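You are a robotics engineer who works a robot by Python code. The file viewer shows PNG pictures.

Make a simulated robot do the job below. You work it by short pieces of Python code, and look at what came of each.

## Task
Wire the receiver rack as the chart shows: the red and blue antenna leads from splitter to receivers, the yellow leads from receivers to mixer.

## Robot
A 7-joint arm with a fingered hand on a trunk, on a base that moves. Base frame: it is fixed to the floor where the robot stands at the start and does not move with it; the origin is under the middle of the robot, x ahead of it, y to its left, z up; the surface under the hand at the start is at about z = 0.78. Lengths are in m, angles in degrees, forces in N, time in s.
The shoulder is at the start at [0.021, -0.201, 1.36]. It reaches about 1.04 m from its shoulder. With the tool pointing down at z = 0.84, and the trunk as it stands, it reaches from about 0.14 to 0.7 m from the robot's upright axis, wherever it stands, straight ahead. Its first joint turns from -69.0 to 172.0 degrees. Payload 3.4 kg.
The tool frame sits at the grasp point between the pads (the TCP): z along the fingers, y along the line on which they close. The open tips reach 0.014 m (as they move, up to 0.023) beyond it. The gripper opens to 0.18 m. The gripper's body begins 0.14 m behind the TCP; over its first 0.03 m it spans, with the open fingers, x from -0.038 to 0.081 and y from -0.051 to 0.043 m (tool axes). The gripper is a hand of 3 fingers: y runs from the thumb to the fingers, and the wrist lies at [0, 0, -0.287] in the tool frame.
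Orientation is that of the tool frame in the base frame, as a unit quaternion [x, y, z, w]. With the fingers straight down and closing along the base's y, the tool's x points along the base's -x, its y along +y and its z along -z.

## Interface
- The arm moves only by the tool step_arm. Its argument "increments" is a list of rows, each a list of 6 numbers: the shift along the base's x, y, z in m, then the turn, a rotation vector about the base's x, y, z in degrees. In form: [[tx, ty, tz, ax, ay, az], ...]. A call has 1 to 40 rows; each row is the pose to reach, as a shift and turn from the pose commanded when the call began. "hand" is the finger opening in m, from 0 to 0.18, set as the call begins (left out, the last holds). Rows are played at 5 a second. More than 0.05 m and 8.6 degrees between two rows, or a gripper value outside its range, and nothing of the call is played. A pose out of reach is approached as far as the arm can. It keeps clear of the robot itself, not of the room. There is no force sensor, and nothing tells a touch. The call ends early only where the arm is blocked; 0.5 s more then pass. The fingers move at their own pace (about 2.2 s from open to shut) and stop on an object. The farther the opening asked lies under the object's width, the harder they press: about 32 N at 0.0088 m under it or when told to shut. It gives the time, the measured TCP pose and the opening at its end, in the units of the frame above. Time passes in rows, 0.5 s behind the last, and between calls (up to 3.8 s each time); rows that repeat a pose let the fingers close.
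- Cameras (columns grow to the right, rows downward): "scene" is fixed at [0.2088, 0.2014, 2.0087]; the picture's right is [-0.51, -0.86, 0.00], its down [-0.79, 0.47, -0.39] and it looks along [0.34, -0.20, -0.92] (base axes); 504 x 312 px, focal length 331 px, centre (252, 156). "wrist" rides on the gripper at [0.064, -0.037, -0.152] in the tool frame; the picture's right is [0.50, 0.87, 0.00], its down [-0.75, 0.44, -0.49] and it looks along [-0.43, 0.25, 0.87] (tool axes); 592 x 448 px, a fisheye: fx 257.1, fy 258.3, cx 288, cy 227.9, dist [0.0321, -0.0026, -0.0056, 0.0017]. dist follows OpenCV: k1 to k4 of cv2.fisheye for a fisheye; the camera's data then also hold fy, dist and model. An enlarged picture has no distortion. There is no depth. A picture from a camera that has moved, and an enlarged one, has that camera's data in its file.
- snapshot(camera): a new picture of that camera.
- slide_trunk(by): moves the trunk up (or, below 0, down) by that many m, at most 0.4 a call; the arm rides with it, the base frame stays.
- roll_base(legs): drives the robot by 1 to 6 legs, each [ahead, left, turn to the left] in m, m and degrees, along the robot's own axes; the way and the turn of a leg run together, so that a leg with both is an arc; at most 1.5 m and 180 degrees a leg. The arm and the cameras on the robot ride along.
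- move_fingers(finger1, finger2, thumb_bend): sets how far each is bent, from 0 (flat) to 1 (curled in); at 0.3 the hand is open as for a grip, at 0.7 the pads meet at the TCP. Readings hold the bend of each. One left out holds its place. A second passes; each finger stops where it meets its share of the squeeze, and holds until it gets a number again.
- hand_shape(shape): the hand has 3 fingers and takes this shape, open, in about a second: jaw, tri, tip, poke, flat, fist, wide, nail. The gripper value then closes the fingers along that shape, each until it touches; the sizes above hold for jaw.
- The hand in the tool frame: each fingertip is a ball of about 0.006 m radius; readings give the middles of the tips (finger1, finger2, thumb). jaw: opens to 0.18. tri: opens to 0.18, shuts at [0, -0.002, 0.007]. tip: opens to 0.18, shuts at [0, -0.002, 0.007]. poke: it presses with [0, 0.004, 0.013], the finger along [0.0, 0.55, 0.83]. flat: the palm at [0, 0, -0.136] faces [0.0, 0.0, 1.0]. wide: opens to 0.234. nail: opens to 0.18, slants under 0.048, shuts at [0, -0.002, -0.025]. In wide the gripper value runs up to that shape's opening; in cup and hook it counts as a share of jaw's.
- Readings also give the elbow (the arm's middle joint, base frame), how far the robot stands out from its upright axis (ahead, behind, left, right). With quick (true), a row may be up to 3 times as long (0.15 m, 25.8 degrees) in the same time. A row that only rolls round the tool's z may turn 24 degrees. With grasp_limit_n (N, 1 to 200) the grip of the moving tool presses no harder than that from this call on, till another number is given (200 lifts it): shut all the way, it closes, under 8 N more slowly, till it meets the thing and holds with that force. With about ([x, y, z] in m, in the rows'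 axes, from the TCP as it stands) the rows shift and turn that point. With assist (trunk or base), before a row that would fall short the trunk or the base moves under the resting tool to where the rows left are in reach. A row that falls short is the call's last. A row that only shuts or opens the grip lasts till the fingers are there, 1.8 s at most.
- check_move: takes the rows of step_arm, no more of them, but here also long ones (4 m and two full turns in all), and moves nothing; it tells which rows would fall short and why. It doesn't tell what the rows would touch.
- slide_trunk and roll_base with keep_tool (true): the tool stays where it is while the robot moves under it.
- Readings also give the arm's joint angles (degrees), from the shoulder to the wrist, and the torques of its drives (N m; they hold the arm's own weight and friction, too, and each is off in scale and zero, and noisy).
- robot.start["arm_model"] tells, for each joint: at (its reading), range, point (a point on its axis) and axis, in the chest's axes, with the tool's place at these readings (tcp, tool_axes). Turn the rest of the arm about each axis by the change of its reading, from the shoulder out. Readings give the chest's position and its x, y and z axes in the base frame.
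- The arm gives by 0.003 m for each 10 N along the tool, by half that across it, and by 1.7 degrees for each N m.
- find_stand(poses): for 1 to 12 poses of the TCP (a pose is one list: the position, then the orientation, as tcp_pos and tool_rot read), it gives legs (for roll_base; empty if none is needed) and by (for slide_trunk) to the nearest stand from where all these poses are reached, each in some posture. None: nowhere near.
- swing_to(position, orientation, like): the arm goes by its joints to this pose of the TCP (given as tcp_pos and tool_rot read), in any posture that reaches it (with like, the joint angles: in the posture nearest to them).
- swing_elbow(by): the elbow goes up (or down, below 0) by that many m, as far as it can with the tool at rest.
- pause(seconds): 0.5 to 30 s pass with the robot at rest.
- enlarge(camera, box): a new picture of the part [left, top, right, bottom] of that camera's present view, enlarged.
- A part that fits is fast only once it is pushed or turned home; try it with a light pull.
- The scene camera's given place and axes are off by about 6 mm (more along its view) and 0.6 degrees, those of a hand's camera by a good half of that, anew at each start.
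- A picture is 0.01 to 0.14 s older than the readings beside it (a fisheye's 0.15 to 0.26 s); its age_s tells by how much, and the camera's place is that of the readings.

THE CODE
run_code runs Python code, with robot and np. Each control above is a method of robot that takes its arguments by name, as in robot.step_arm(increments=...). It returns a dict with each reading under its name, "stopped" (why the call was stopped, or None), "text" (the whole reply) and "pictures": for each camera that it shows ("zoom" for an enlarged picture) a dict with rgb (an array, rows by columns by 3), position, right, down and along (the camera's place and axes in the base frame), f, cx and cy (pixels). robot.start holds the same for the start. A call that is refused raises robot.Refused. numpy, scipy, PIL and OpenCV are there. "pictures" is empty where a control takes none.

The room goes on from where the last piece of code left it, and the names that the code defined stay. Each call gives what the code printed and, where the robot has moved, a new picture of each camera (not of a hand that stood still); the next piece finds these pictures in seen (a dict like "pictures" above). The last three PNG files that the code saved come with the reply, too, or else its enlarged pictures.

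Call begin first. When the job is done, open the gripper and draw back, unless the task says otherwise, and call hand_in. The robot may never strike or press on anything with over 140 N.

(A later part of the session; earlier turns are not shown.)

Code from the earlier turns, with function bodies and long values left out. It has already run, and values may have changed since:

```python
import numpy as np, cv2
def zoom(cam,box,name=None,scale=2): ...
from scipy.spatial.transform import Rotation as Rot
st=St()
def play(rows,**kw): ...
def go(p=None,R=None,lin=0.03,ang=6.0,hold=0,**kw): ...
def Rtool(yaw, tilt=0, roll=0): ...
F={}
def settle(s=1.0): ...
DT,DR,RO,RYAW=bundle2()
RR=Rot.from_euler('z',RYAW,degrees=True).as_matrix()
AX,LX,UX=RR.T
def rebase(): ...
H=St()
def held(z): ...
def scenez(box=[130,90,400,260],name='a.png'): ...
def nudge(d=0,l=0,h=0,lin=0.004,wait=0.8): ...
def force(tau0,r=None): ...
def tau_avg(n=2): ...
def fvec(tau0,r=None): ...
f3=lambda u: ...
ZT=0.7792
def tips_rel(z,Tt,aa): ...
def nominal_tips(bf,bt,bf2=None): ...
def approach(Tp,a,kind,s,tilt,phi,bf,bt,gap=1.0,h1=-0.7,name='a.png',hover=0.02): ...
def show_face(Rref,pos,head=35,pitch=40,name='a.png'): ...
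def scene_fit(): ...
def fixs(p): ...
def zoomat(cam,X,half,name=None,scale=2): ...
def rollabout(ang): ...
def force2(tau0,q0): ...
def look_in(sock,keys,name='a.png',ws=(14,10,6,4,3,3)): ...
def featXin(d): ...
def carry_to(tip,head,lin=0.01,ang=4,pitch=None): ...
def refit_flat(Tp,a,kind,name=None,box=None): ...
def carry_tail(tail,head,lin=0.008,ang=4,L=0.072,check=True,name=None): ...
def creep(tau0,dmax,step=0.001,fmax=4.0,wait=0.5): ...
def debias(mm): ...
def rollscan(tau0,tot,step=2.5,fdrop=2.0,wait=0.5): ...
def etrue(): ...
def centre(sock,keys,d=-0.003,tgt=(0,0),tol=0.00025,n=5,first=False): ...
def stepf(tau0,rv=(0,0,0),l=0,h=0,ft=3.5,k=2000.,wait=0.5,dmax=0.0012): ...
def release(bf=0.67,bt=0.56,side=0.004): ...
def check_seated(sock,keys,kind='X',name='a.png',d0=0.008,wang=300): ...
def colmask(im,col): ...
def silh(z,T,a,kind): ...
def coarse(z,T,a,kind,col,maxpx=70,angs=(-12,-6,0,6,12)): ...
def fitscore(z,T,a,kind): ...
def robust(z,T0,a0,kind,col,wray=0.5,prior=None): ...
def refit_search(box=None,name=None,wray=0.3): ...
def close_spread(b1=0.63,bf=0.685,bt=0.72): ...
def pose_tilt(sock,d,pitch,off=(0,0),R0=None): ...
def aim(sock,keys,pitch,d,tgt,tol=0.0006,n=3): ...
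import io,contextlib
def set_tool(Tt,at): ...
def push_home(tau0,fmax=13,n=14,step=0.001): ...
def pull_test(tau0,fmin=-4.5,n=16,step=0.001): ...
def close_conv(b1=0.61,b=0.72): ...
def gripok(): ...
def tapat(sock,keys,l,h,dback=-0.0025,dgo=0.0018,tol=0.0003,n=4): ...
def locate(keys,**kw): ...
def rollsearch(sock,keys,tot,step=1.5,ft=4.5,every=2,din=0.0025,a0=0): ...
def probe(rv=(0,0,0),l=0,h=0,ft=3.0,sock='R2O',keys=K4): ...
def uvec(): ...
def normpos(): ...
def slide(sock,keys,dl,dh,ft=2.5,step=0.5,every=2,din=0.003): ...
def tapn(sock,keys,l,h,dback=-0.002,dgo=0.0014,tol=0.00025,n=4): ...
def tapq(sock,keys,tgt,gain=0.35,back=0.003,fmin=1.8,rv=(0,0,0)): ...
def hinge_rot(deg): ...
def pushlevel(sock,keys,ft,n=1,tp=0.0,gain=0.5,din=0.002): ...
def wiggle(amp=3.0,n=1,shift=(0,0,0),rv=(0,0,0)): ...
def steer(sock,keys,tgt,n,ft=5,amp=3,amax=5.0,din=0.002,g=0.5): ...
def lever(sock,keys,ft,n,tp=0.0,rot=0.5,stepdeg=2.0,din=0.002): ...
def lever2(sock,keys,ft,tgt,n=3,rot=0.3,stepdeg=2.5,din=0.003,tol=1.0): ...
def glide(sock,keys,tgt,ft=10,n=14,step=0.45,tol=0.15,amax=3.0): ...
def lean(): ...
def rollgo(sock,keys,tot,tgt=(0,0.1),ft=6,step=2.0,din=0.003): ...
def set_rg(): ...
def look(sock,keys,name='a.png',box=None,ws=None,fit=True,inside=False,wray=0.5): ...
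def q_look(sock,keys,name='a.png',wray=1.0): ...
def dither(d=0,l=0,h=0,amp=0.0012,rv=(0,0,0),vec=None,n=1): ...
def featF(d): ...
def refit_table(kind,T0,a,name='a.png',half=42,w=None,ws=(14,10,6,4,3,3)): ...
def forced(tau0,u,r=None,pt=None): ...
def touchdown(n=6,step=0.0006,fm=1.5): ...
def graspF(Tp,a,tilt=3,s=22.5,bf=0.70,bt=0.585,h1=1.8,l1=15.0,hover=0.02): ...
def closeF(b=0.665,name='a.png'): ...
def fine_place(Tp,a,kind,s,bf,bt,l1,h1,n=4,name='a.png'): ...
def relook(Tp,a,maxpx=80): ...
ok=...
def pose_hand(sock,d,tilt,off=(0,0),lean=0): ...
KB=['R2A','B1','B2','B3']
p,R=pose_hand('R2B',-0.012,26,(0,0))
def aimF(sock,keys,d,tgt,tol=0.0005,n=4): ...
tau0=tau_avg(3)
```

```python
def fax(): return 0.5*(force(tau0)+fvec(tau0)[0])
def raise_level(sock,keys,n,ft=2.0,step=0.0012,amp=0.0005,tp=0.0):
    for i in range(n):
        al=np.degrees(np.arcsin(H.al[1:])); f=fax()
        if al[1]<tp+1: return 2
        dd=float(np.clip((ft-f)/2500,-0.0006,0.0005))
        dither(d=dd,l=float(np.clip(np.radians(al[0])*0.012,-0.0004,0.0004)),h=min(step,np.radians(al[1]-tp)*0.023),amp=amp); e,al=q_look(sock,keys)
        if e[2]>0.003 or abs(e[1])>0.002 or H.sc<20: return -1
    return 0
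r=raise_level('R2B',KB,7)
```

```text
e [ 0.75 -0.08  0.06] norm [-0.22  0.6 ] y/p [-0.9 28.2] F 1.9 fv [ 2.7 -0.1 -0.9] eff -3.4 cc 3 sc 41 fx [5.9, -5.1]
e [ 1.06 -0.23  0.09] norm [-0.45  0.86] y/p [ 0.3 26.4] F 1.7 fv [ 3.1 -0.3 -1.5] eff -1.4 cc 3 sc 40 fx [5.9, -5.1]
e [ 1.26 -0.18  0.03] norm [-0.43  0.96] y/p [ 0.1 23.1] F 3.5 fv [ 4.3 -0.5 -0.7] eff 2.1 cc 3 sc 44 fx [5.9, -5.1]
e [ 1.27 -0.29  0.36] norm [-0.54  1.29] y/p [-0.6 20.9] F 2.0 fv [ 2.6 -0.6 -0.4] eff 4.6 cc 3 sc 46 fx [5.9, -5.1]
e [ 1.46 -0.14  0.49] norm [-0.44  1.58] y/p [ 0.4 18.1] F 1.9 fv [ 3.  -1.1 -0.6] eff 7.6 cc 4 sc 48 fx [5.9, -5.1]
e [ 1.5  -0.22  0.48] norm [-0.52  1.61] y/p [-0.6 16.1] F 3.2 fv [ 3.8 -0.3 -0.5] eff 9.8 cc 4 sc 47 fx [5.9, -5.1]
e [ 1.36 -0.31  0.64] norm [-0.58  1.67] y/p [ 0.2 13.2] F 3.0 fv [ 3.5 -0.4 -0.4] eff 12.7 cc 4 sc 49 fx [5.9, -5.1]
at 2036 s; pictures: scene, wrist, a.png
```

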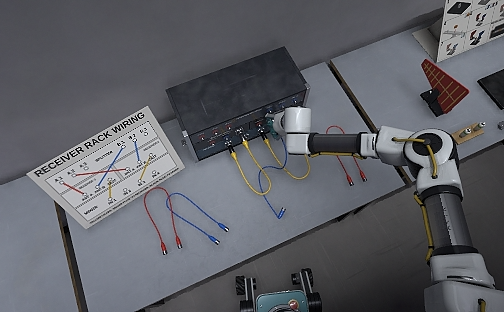

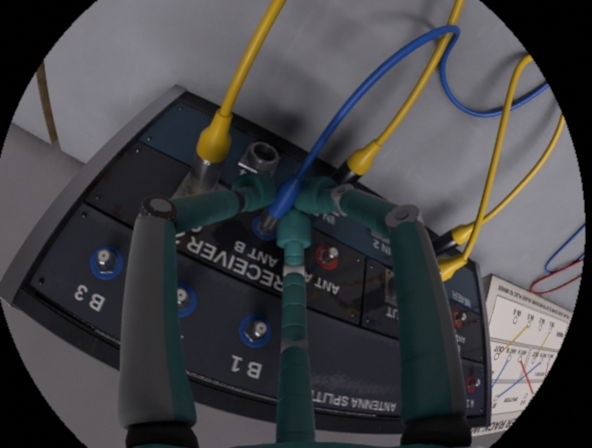

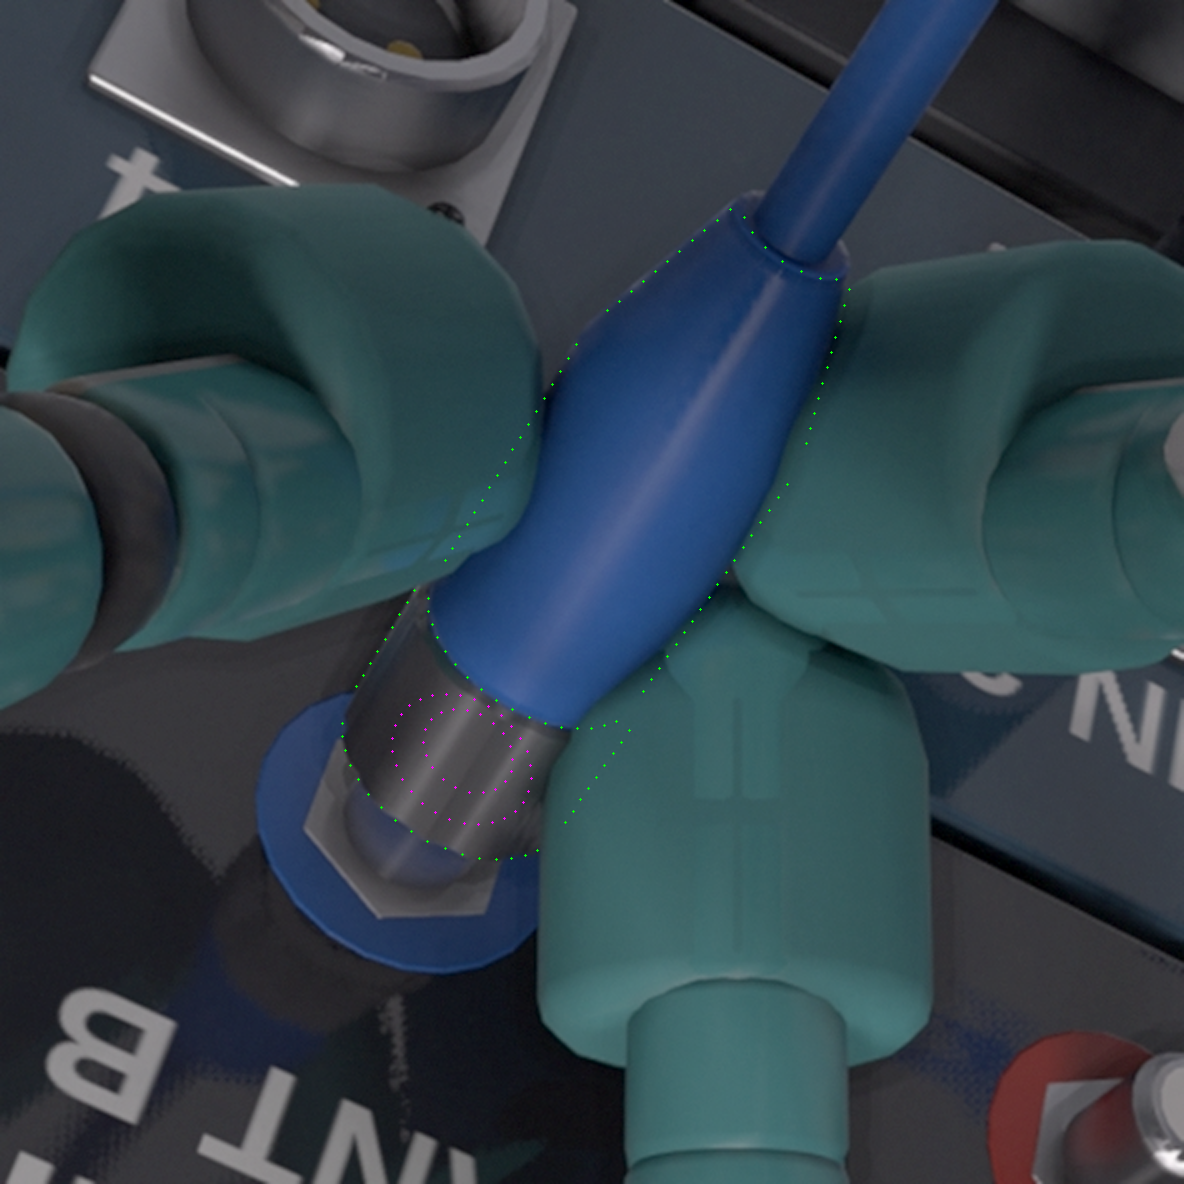

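```python
r=raise_level('R2B',KB,8,ft=2.5); print(r)
```

```text
e [ 1.23 -0.25  0.84] norm [-0.49  1.77] y/p [-0.1 10.9] F 2.1 fv [ 1.5 -0.1  0.9] eff 15.1 cc 4 sc 46 fx [5.9, -5.1]
e [ 1.39 -0.24  0.8 ] norm [-0.52  1.86] y/p [ 0.2 10.1] F 2.3 fv [ 3.4 -0.8 -0.9] eff 15.9 cc 4 sc 42 fx [5.9, -5.1]
e [ 1.13 -0.3   0.9 ] norm [-0.52  1.77] y/p [-0.1  7.8] F 2.8 fv [ 2.7 -0.3  0.2] eff 18.2 cc 4 sc 43 fx [5.9, -5.1]
e [ 1.02 -0.14  0.99] norm [-0.34  1.79] y/p [0.1 3.9] F 2.4 fv [ 3.9 -0.5 -1.6] eff 22.1 cc 4 sc 37 fx [5.9, -5.1]
e [ 1.06 -0.19  1.1 ] norm [-0.4   1.94] y/p [-0.1  1.6] F 2.7 fv [ 2.5 -0.4  0.4] eff 24.5 cc 4 sc 37 fx [6.3, -5.1]
e [ 0.96 -0.25  1.11] norm [-0.44  1.88] y/p [ 0.5 -0.1] F 2.8 fv [ 2.8 -0.2  0. ] eff 26.1 cc 4 sc 33 fx [6.3, -5.1]
2
at 2047 s; pictures: scene, wrist, a.png
```

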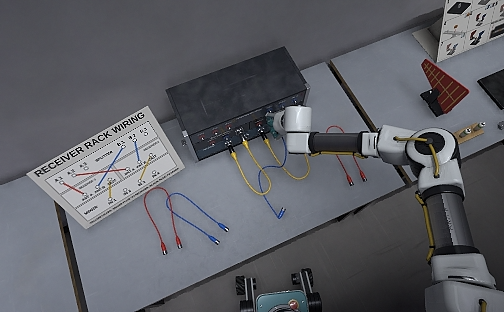

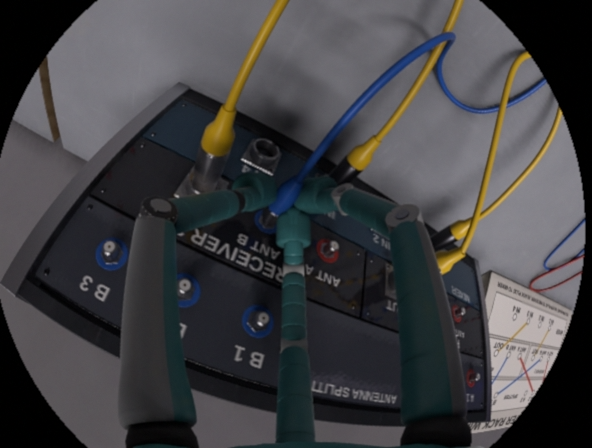

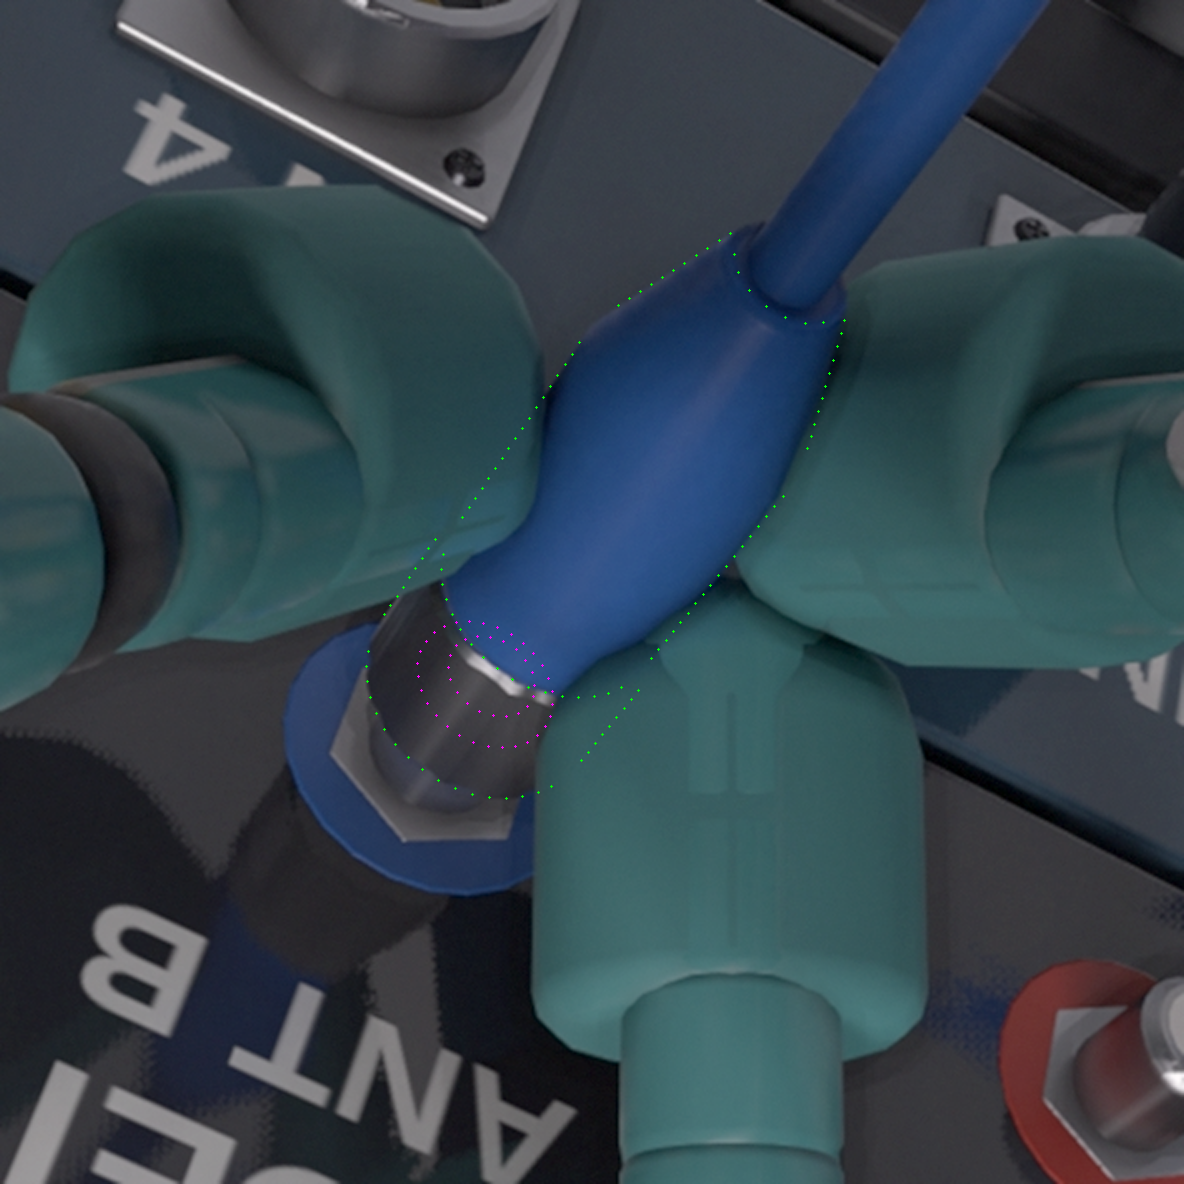

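```python
def zero_bias(d=0.0):
    v=RR.T@(held(H.z)[0]-H.z['position']); v/=np.linalg.norm(v); H.bias-=(etrue()[0]-d)*1000/v[0]; print('  bias %.2f'%H.bias,v.round(2))
zero_bias()
go(st.p-AX*0.004,hold=1); settle(0.8); q_look('R2B',KB)
aimF('R2B',KB,-0.002,(0,0),tol=0.0003); tau0=tau_avg(3)
for i in range(8):
    e=etrue(); nudge(d=0.0008,l=(0-e[1])*0.4,h=(0-e[2])*0.4,wait=0.6); q_look('R2B',KB)
    if force(tau0)>1.5 or etrue()[0]>0.003: break
```

```text
bias -1.25 [ 0.77  0.15 -0.62]
e [-3.46 -0.1   4.45] norm [0.58 1.74] y/p [0.1 5. ] F 0.2 fv [ 0.8 -0.3 -0.7] eff 21.1 cc 4 sc 34 fx [6.3, -5.1]
   aim [-3.46 -0.1   4.44] [0.1 5. ] 4 35
   aim [-2.49 -0.76 -0.05] [0.2 5. ] 4 36
   aim [-2.47 -0.09 -0.06] [0.2 5. ] 4 36
e [-1.94 -0.07  0.04] norm [ 0.31 -1.48] y/p [-0.4  5.3] F 2.0 fv [1.8 0.1 0.2] eff 20.7 cc 4 sc 33 fx [6.3, -5.1]
at 2055 s; pictures: scene, wrist, a.png
```

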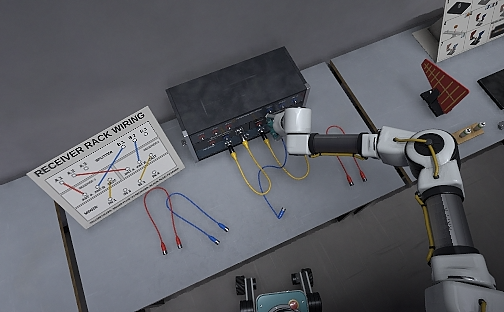

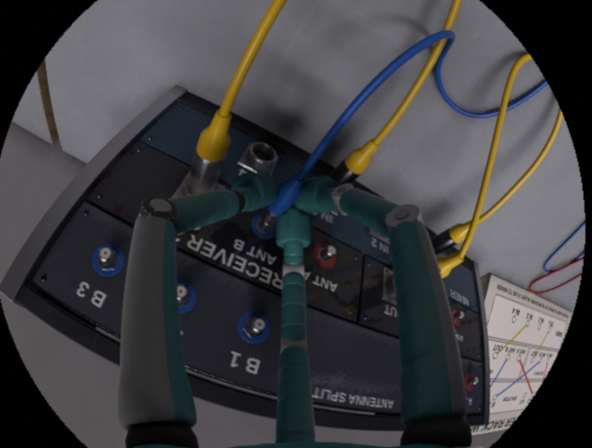

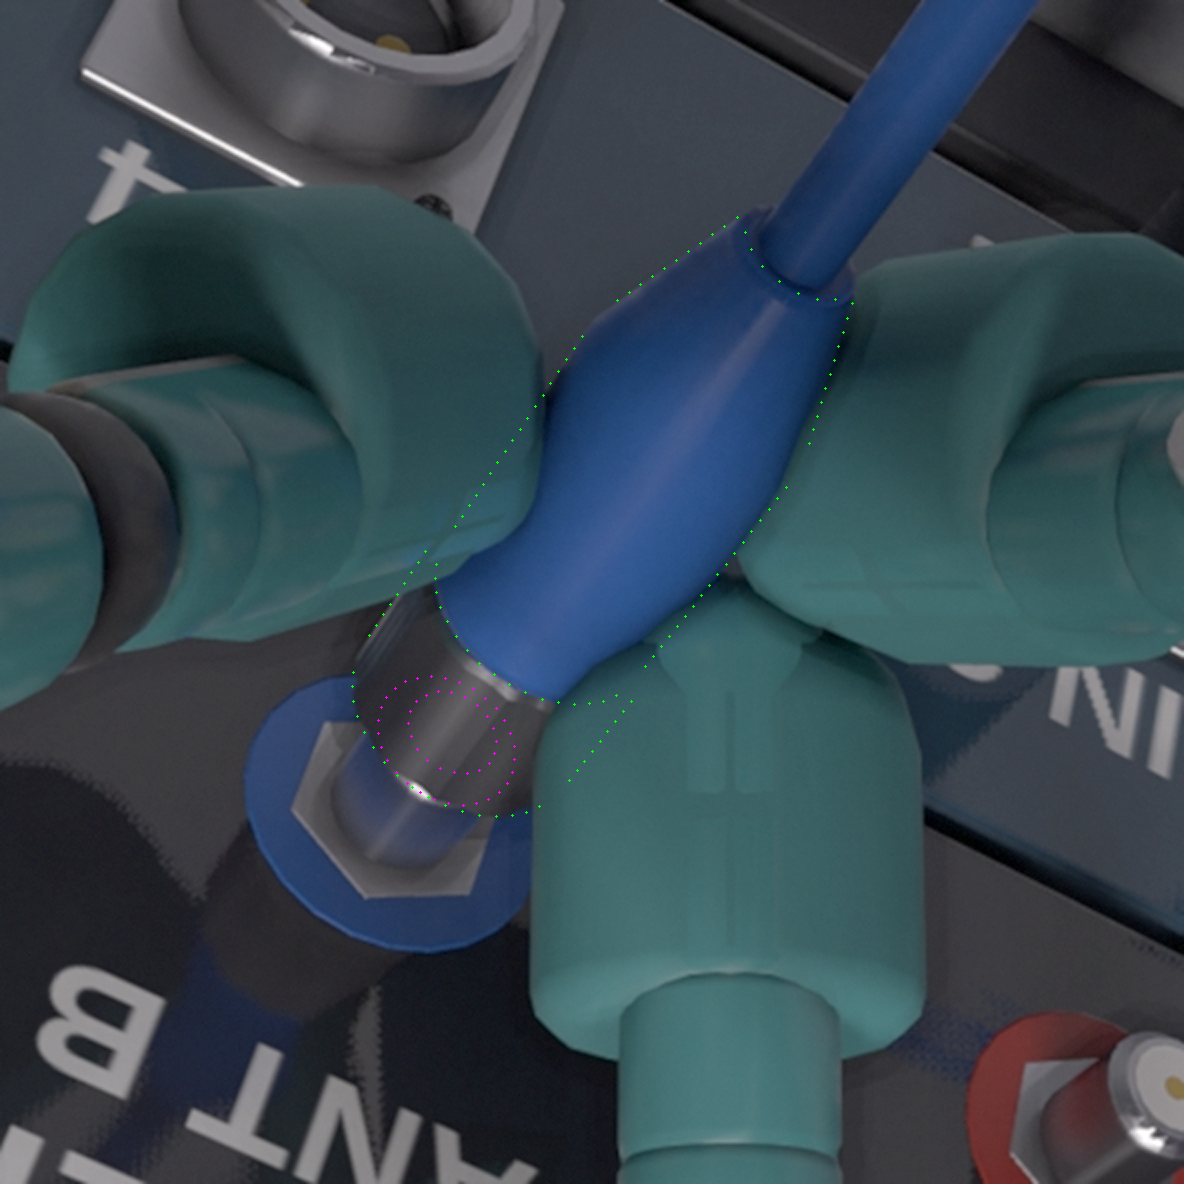

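```python
zero_bias(0.0003)
go(st.p-AX*0.004,hold=1); settle(0.8)
aimF('R2B',KB,-0.002,(0,-0.0001),tol=0.0003); tau0=tau_avg(2)
for i in range(9):
    e=etrue(); nudge(d=0.0008,l=(0-e[1])*0.4,h=(0-e[2])*0.4,wait=0.6); q_look('R2B',KB)
    if force(tau0)>2.5 or etrue()[0]>0.003: break
```

```text
bias 1.63 [ 0.78  0.15 -0.61]
   aim [-2.98  0.75 -1.85] [0.2 5.2] 4 34
   aim [-1.78  0.6   0.78] [0.3 5.3] 4 37
   aim [-1.37 -0.43  0.04] [0.3 5.2] 4 38
   aim [-2.34  0.41  0.1 ] [0.3 5.1] 4 35
e [-1.99  0.39 -0.34] norm [ 0.78 -1.9 ] y/p [0.4 5.1] F -0.1 fv [-0.4  0.2  0.3] eff 21.0 cc 4 sc 35 fx [6.3, -5.1]
e [-0.63  0.21 -0.68] norm [ 0.33 -1.18] y/p [0.2 5.2] F -0.2 fv [-0.2  0.1 -0. ] eff 20.9 cc 4 sc 39 fx [6.3, -5.1]
e [0.37 0.07 0.12] norm [-0.    0.41] y/p [0.3 5.4] F 0.1 fv [ 0.2 -0.1 -0.1] eff 20.7 cc 4 sc 37 fx [6.3, -5.1]
e [0.39 0.09 0.13] norm [0.01 0.43] y/p [0.4 5.4] F 0.1 fv [ 1.1 -0.1 -1.2] eff 20.7 cc 4 sc 37 fx [6.3, -5.1]
e [ 1.02 -0.08 -0.03] norm [-0.28  0.77] y/p [1.3 6. ] F 1.5 fv [ 3.6 -0.4 -2.4] eff 20.0 cc 4 sc 37 fx [6.3, -3.8]
e [ 1.53  0.08 -0.05] norm [-0.23  1.14] y/p [1.9 6.6] F 2.1 fv [ 3.8 -0.5 -1.8] eff 19.5 cc 4 sc 37 fx [6.3, -3.6]
e [ 1.92  0.06 -0.16] norm [-0.33  1.34] y/p [2.2 6.7] F 2.5 fv [ 4.5 -0.5 -2.2] eff 19.3 cc 4 sc 33 fx [6.3, -3.6]
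at 2071 s; pictures: scene, wrist, a.png
```

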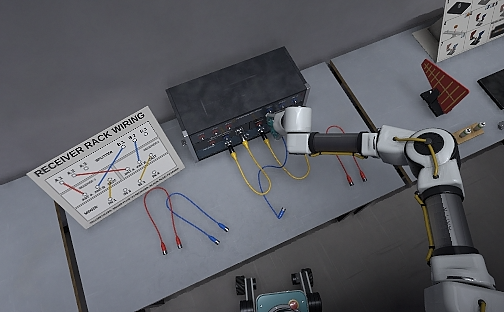

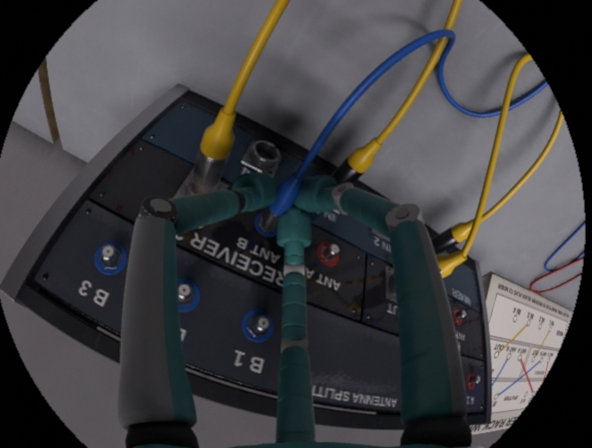

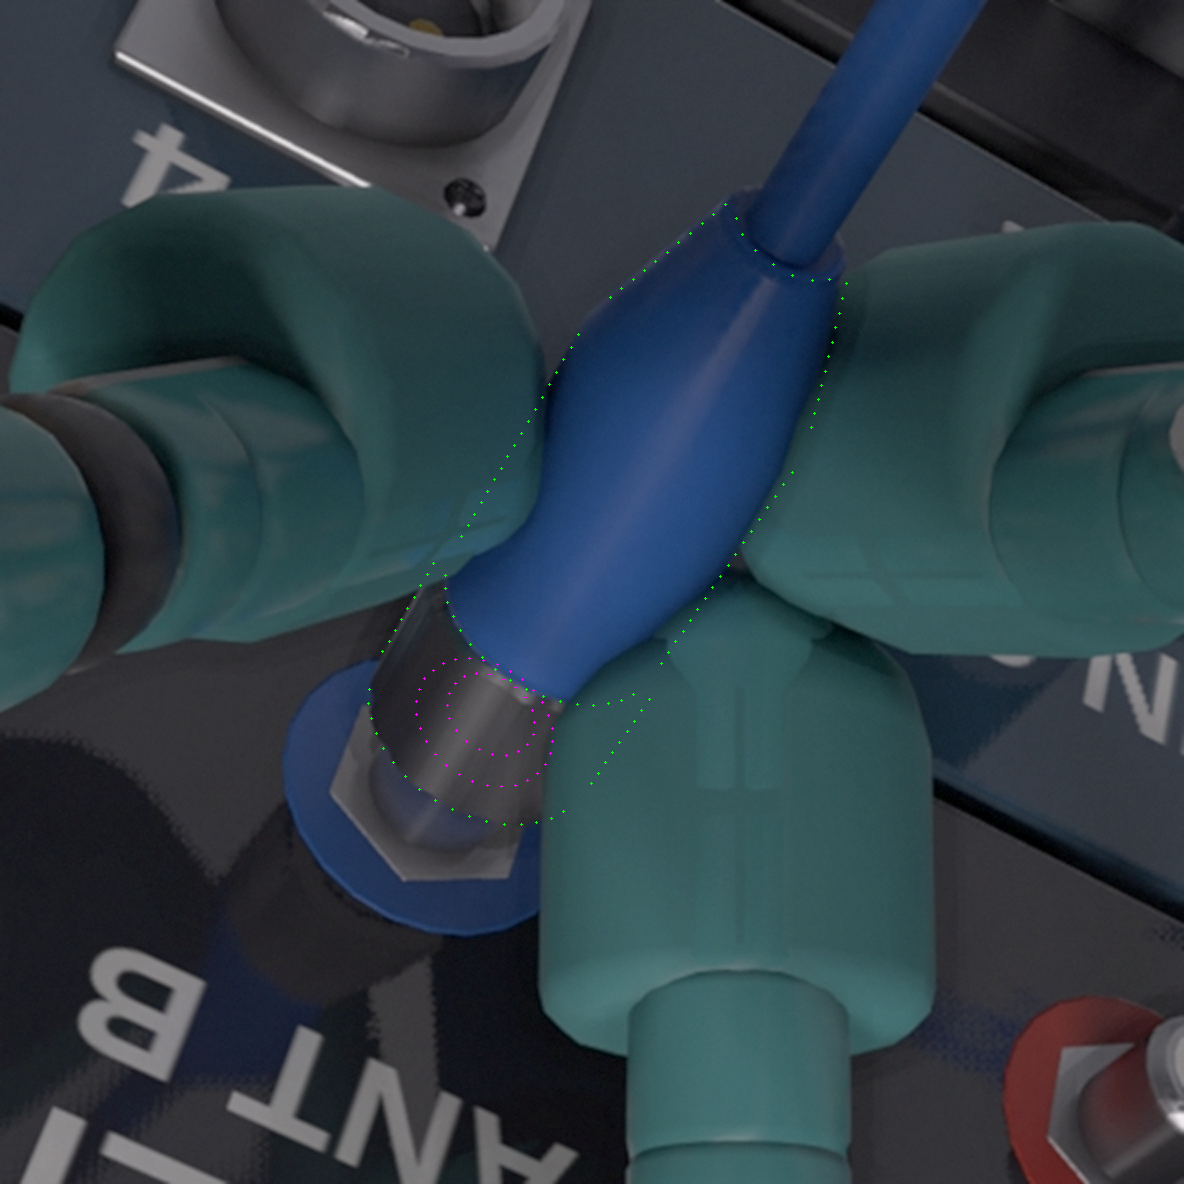

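```python
for i in range(10):
    al=np.arcsin(H.al[1:]); sh=np.clip(al*0.023*0.6,-0.001,0.001)
    dither(d=0.0009,l=sh[0],h=sh[1],amp=0.0005); e,al=q_look('R2B',KB)
    if fax()>10 or np.abs(al).max()>10 or H.sc<18 or abs(e[1])>0.0015: break
```

```text
e [ 2.67  0.11 -0.09] norm [-0.42  2.01] y/p [1.1 4.7] F 3.1 fv [ 3.4  0.5 -0.7] eff 21.3 cc 4 sc 35 fx [6.3, -3.6]
e [ 3.02  0.07 -0.13] norm [-0.54  2.28] y/p [0.9 2.5] F 4.2 fv [ 4.9  0.1 -1.1] eff 23.5 cc 4 sc 31 fx [6.3, -3.6]
e [ 3.83  0.14 -0.15] norm [-0.63  2.91] y/p [1.1 2.1] F 4.5 fv [ 5.5 -0.1 -1.2] eff 23.9 cc 4 sc 31 fx [8.4, -3.6]
e [ 3.95  0.13 -0.14] norm [-0.64  3.04] y/p [-0.1  1.7] F 5.1 fv [ 5.6  0.3 -1. ] eff 24.2 cc 4 sc 34 fx [8.4, -3.6]
e [ 4.49  0.14 -0.24] norm [-0.74  3.38] y/p [-0.1  1.7] F 6.8 fv [ 7.7  0.7 -1.8] eff 24.2 cc 4 sc 32 fx [8.4, -3.6]
e [ 4.99  0.27 -0.27] norm [-0.69  3.79] y/p [-1.2  0.1] F 7.3 fv [ 8.2  0.9 -1.8] eff 25.7 cc 4 sc 29 fx [8.4, -3.6]
e [ 5.51  0.2  -1.08] norm [-0.85  3.43] y/p [-0.8 -1.5] F 7.7 fv [ 9.2  0.6 -2.3] eff 27.4 cc 4 sc 31 fx [8.4, -3.2]
e [ 5.76  0.2  -1.15] norm [-0.92  3.57] y/p [-0.2 -1.4] F 8.3 fv [ 9.3  0.4 -1.7] eff 27.2 cc 4 sc 29 fx [8.4, -3.2]
e [ 6.13  0.26 -1.22] norm [-0.96  3.82] y/p [0.2 0.1] F 8.4 fv [11.6  0.1 -4.3] eff 25.6 cc 4 sc 30 fx [9.0, -3.2]
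at 2088 s; pictures: scene, wrist, a.png
```

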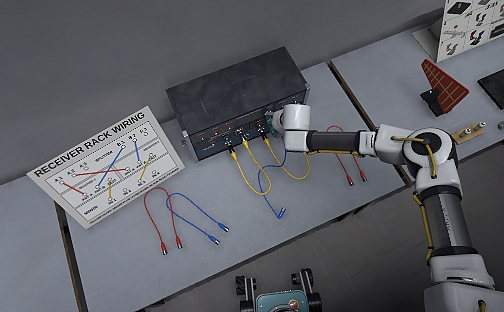

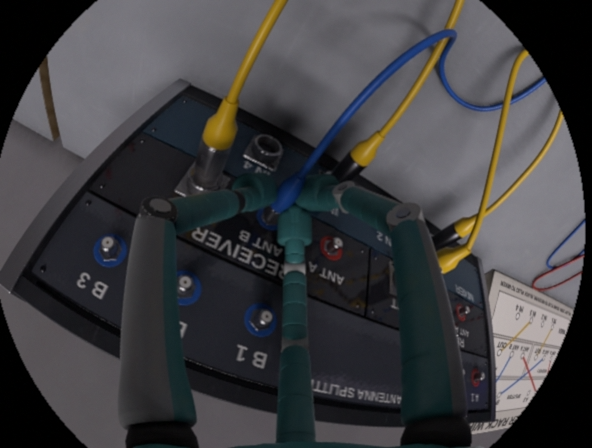

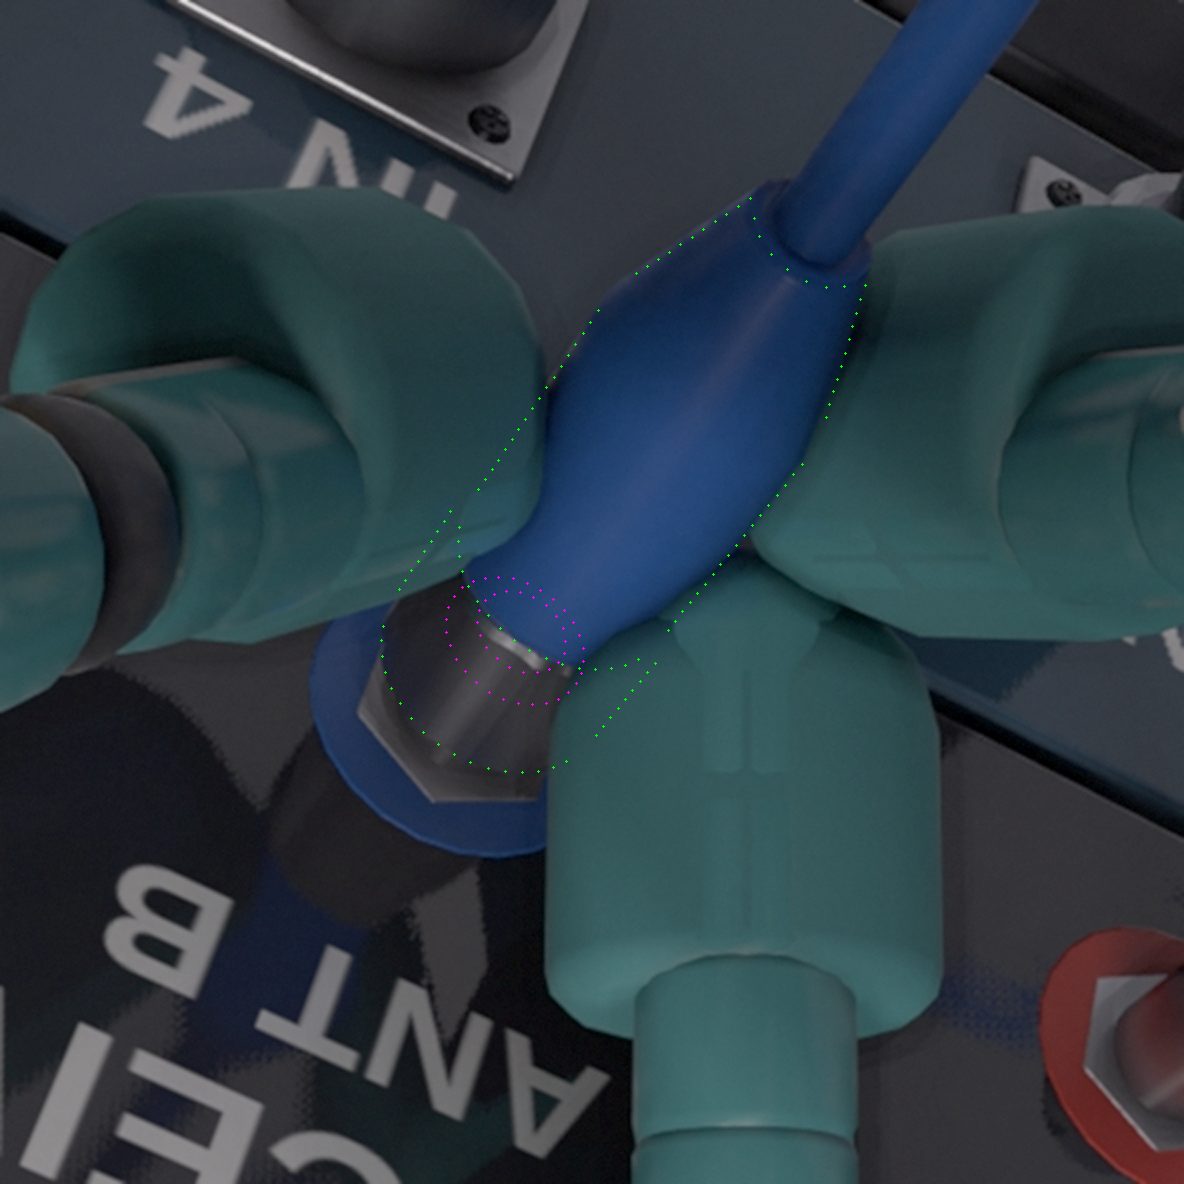

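```python
def depth():
    e=etrue(); v=RR.T@(held(H.z)[0]-H.z['position']); return (e[0]-v[0]*e[2]/v[2])*1000
for i in range(8):
    al=np.arcsin(H.al[1:]); sh=np.clip(al*0.023*0.4,-0.0005,0.0005)
    wiggle(3.0,1,(0.001,sh[0],sh[1])); e,al=q_look('R2B',KB); print('      depth %.2f'%depth(),'Tt',(H.Tt*1000).round(1),st.r['fingertips'][2])
    if fax()>17 or np.abs(al).max()>8 or H.sc<15 or st.r['fingertips'][0][0]>0.013: break
```

```text
e [ 7.13  0.24 -1.4 ] norm [-1.24  4.51] y/p [0.8 0.6] F 8.5 fv [10.1  0.3 -2.3] eff 25.1 cc 4 sc 31 fx [9.0, -2.4]
      depth 5.44 Tt [-16.   -7.1  21.3] [0.0001, -0.0178, 0.0075]
e [ 7.62  0.46 -1.11] norm [-1.1   5.21] y/p [0.9 3. ] F 9.1 fv [11.3  1.1 -3.8] eff 22.7 cc 4 sc 33 fx [9.3, -0.7]
      depth 6.29 Tt [-15.6  -7.   20.7] [0.0001, -0.0178, 0.0075]
e [ 7.91  0.61 -0.96] norm [-0.98  5.67] y/p [0.3 2.5] F 8.4 fv [ 9.7  0.7 -2.4] eff 23.2 cc 4 sc 31 fx [9.7, -0.7]
      depth 6.77 Tt [-14.9  -6.9  21. ] [0.0001, -0.0178, 0.0075]
e [ 9.4  -0.18 -0.26] norm [-2.04  7.57] y/p [-1.   2.5] F 7.8 fv [10.3 -0.2 -3.3] eff 23.3 cc 4 sc 31 fx [9.2, -0.7]
      depth 9.09 Tt [-15.2  -7.7  21. ] [-0.0004, -0.0177, 0.0074]
e [10.12 -0.21 -1.19] norm [-2.23  7.37] y/p [-1.9  0.6] F 6.9 fv [ 8.9 -0.  -2.7] eff 25.2 cc 4 sc 36 fx [9.2, -0.7]
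      depth 8.71 Tt [-14.   -8.   21.9] [-0.0004, -0.0177, 0.0074]
e [ 9.03  0.34 -0.65] norm [-1.43  6.82] y/p [-1.   3.5] F 9.1 fv [15.8 -3.  -6.6] eff 23.0 cc 4 sc 33 fx [6.0, -5.9]
      depth 8.25 Tt [-14.   -9.8  21.6] [-0.0002, -0.0174, 0.0038]
e [ 8.17  0.45 -0.05] norm [-1.13  6.73] y/p [-0.1  5.3] F 9.6 fv [16.8 -3.3 -7. ] eff 21.3 cc 4 sc 27 fx [6.1, -6.1]
      depth 8.11 Tt [-13.2  -9.8  21.5] [0.0008, -0.0152, 0.0024]
e [ 7.83 -0.23  0.78] norm [-1.72  7.25] y/p [-2.1  7.6] F 11.6 fv [18.4 -1.6 -7.8] eff 19.3 cc 4 sc 42 fx [6.5, -4.9]
      depth 8.77 Tt [-12.2 -10.3  21.1] [-0.0004, -0.0173, 0.0063]
at 2111 s; pictures: scene, wrist, a.png
```

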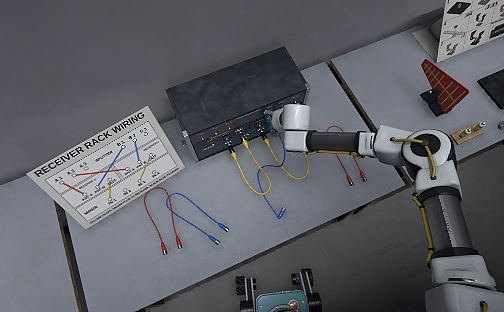

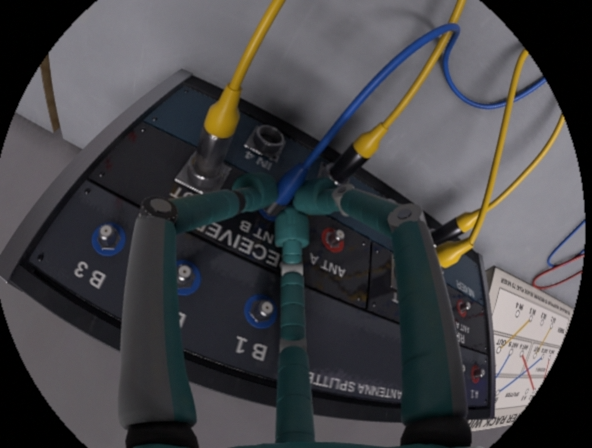

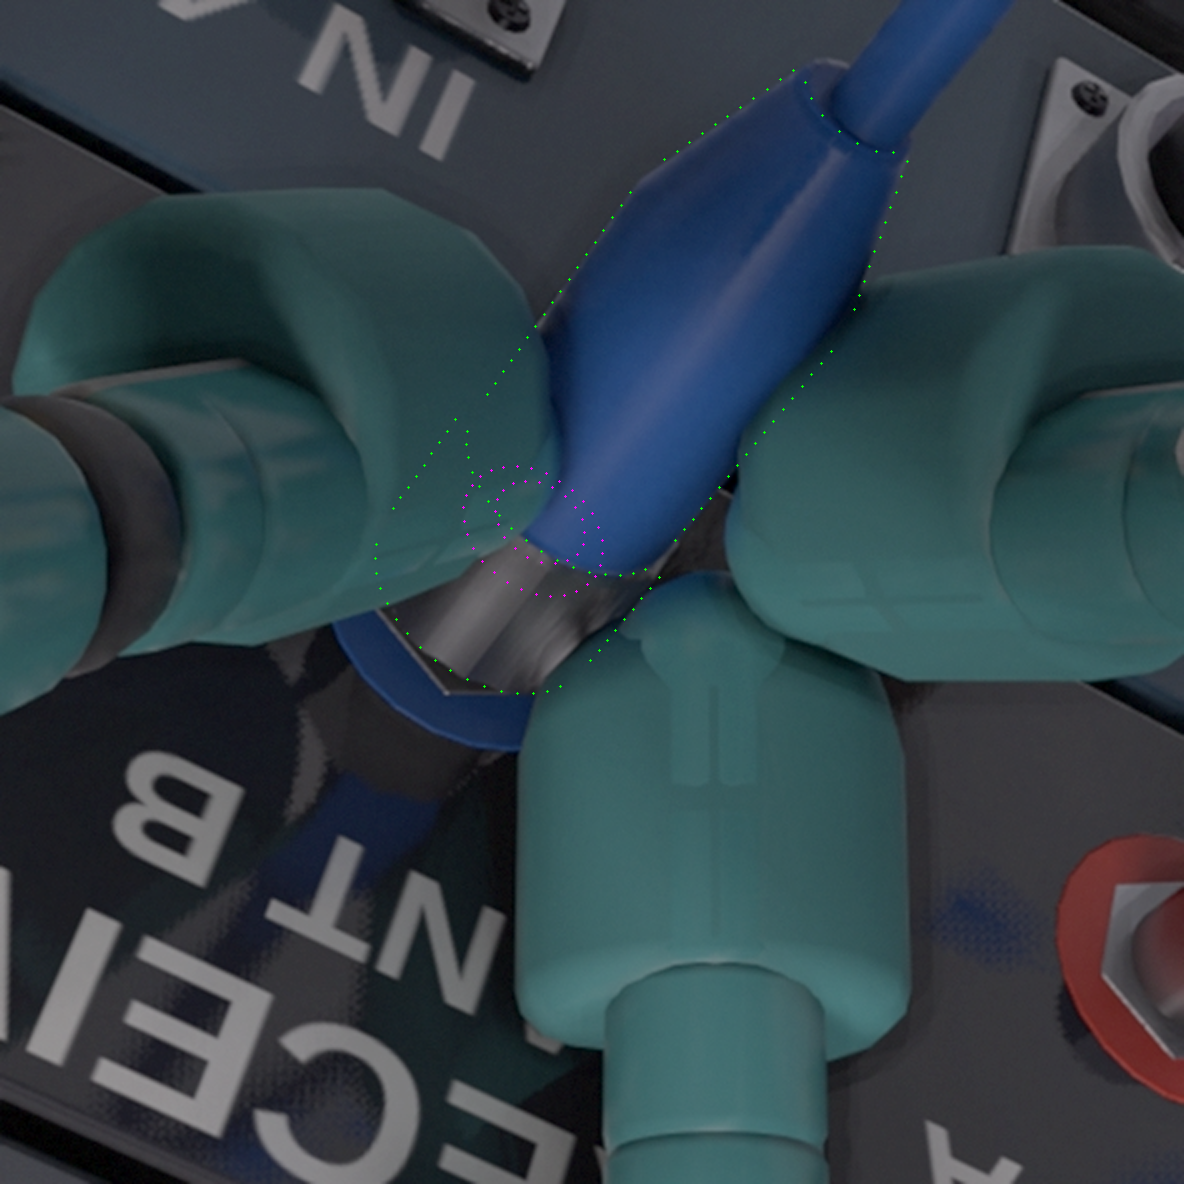

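```python
n=pull_test(tau0,fmin=-3.5,n=14); H.rg=None; q_look('R2B',KB,name='b.png'); print('depth',depth())
nudge(d=0.002,wait=0.5)
release(bf=0.685,bt=0.59,side=0.003); check_seated('R2B',KB,kind='F',d0=0.0085); scenez([190,100,420,240],'c.png')
```

```text
pull [9.9, 7.9, 7.6, 3.5, 2.3, 3.4, 5.4, 2.4, -2.5, -0.3, -0.4, -0.5, -0.3, -0.1]
t 2129.3 pos [ 0.6775 -0.166   0.9013] dp [0.7808 0.9293 0.8816] drot [ 0.34 -0.09  0.11] gap 0.0072 stop None 
  q [81.2, 18.1, -120.2, 78.9, 58.4, -41.1, -24.4] tau [22.76, -0.23, 6.61, -0.96, -0.84, 0.17, 0.13]
e [ 4.13 -1.16  3.21] norm [-1.97  6.52] y/p [0.1 4.1] F -0.1 fv [ 0.5  0.2 -1. ] eff 22.0 cc 4 sc 28 fx [5.7, -6.0]
depth 8.121857886533856
bend [0.68, 0.69, 0.59] gap 0.0226 tips [[9.3, 6.3, 7.7], [-7.6, 4.2, 6.8], [0.1, -31.0, 7.2]]
t 2135.8 pos [ 0.6176 -0.1557  0.9561] dp [2.3645 0.8529 1.7539] drot [ 0.43 -0.09  0.25] gap 0.0231 stop None 
  q [87.1, 27.3, -120.1, 98.5, 52.3, -48.2, -15.8] tau [21.51, -0.49, 7.18, -0.13, -0.9, 0.07, 0.05]
  cam corr (d,l,h) [0.23 1.09 0.24] {'B1': 0.02, 'B2': 0.02}
  seated fit (d,l,h) [ 6.26 -0.37  0.  ] yaw/pitch [0.3 0. ]
at 2136 s; pictures: scene, wrist, b.png, a.png, c.png
```

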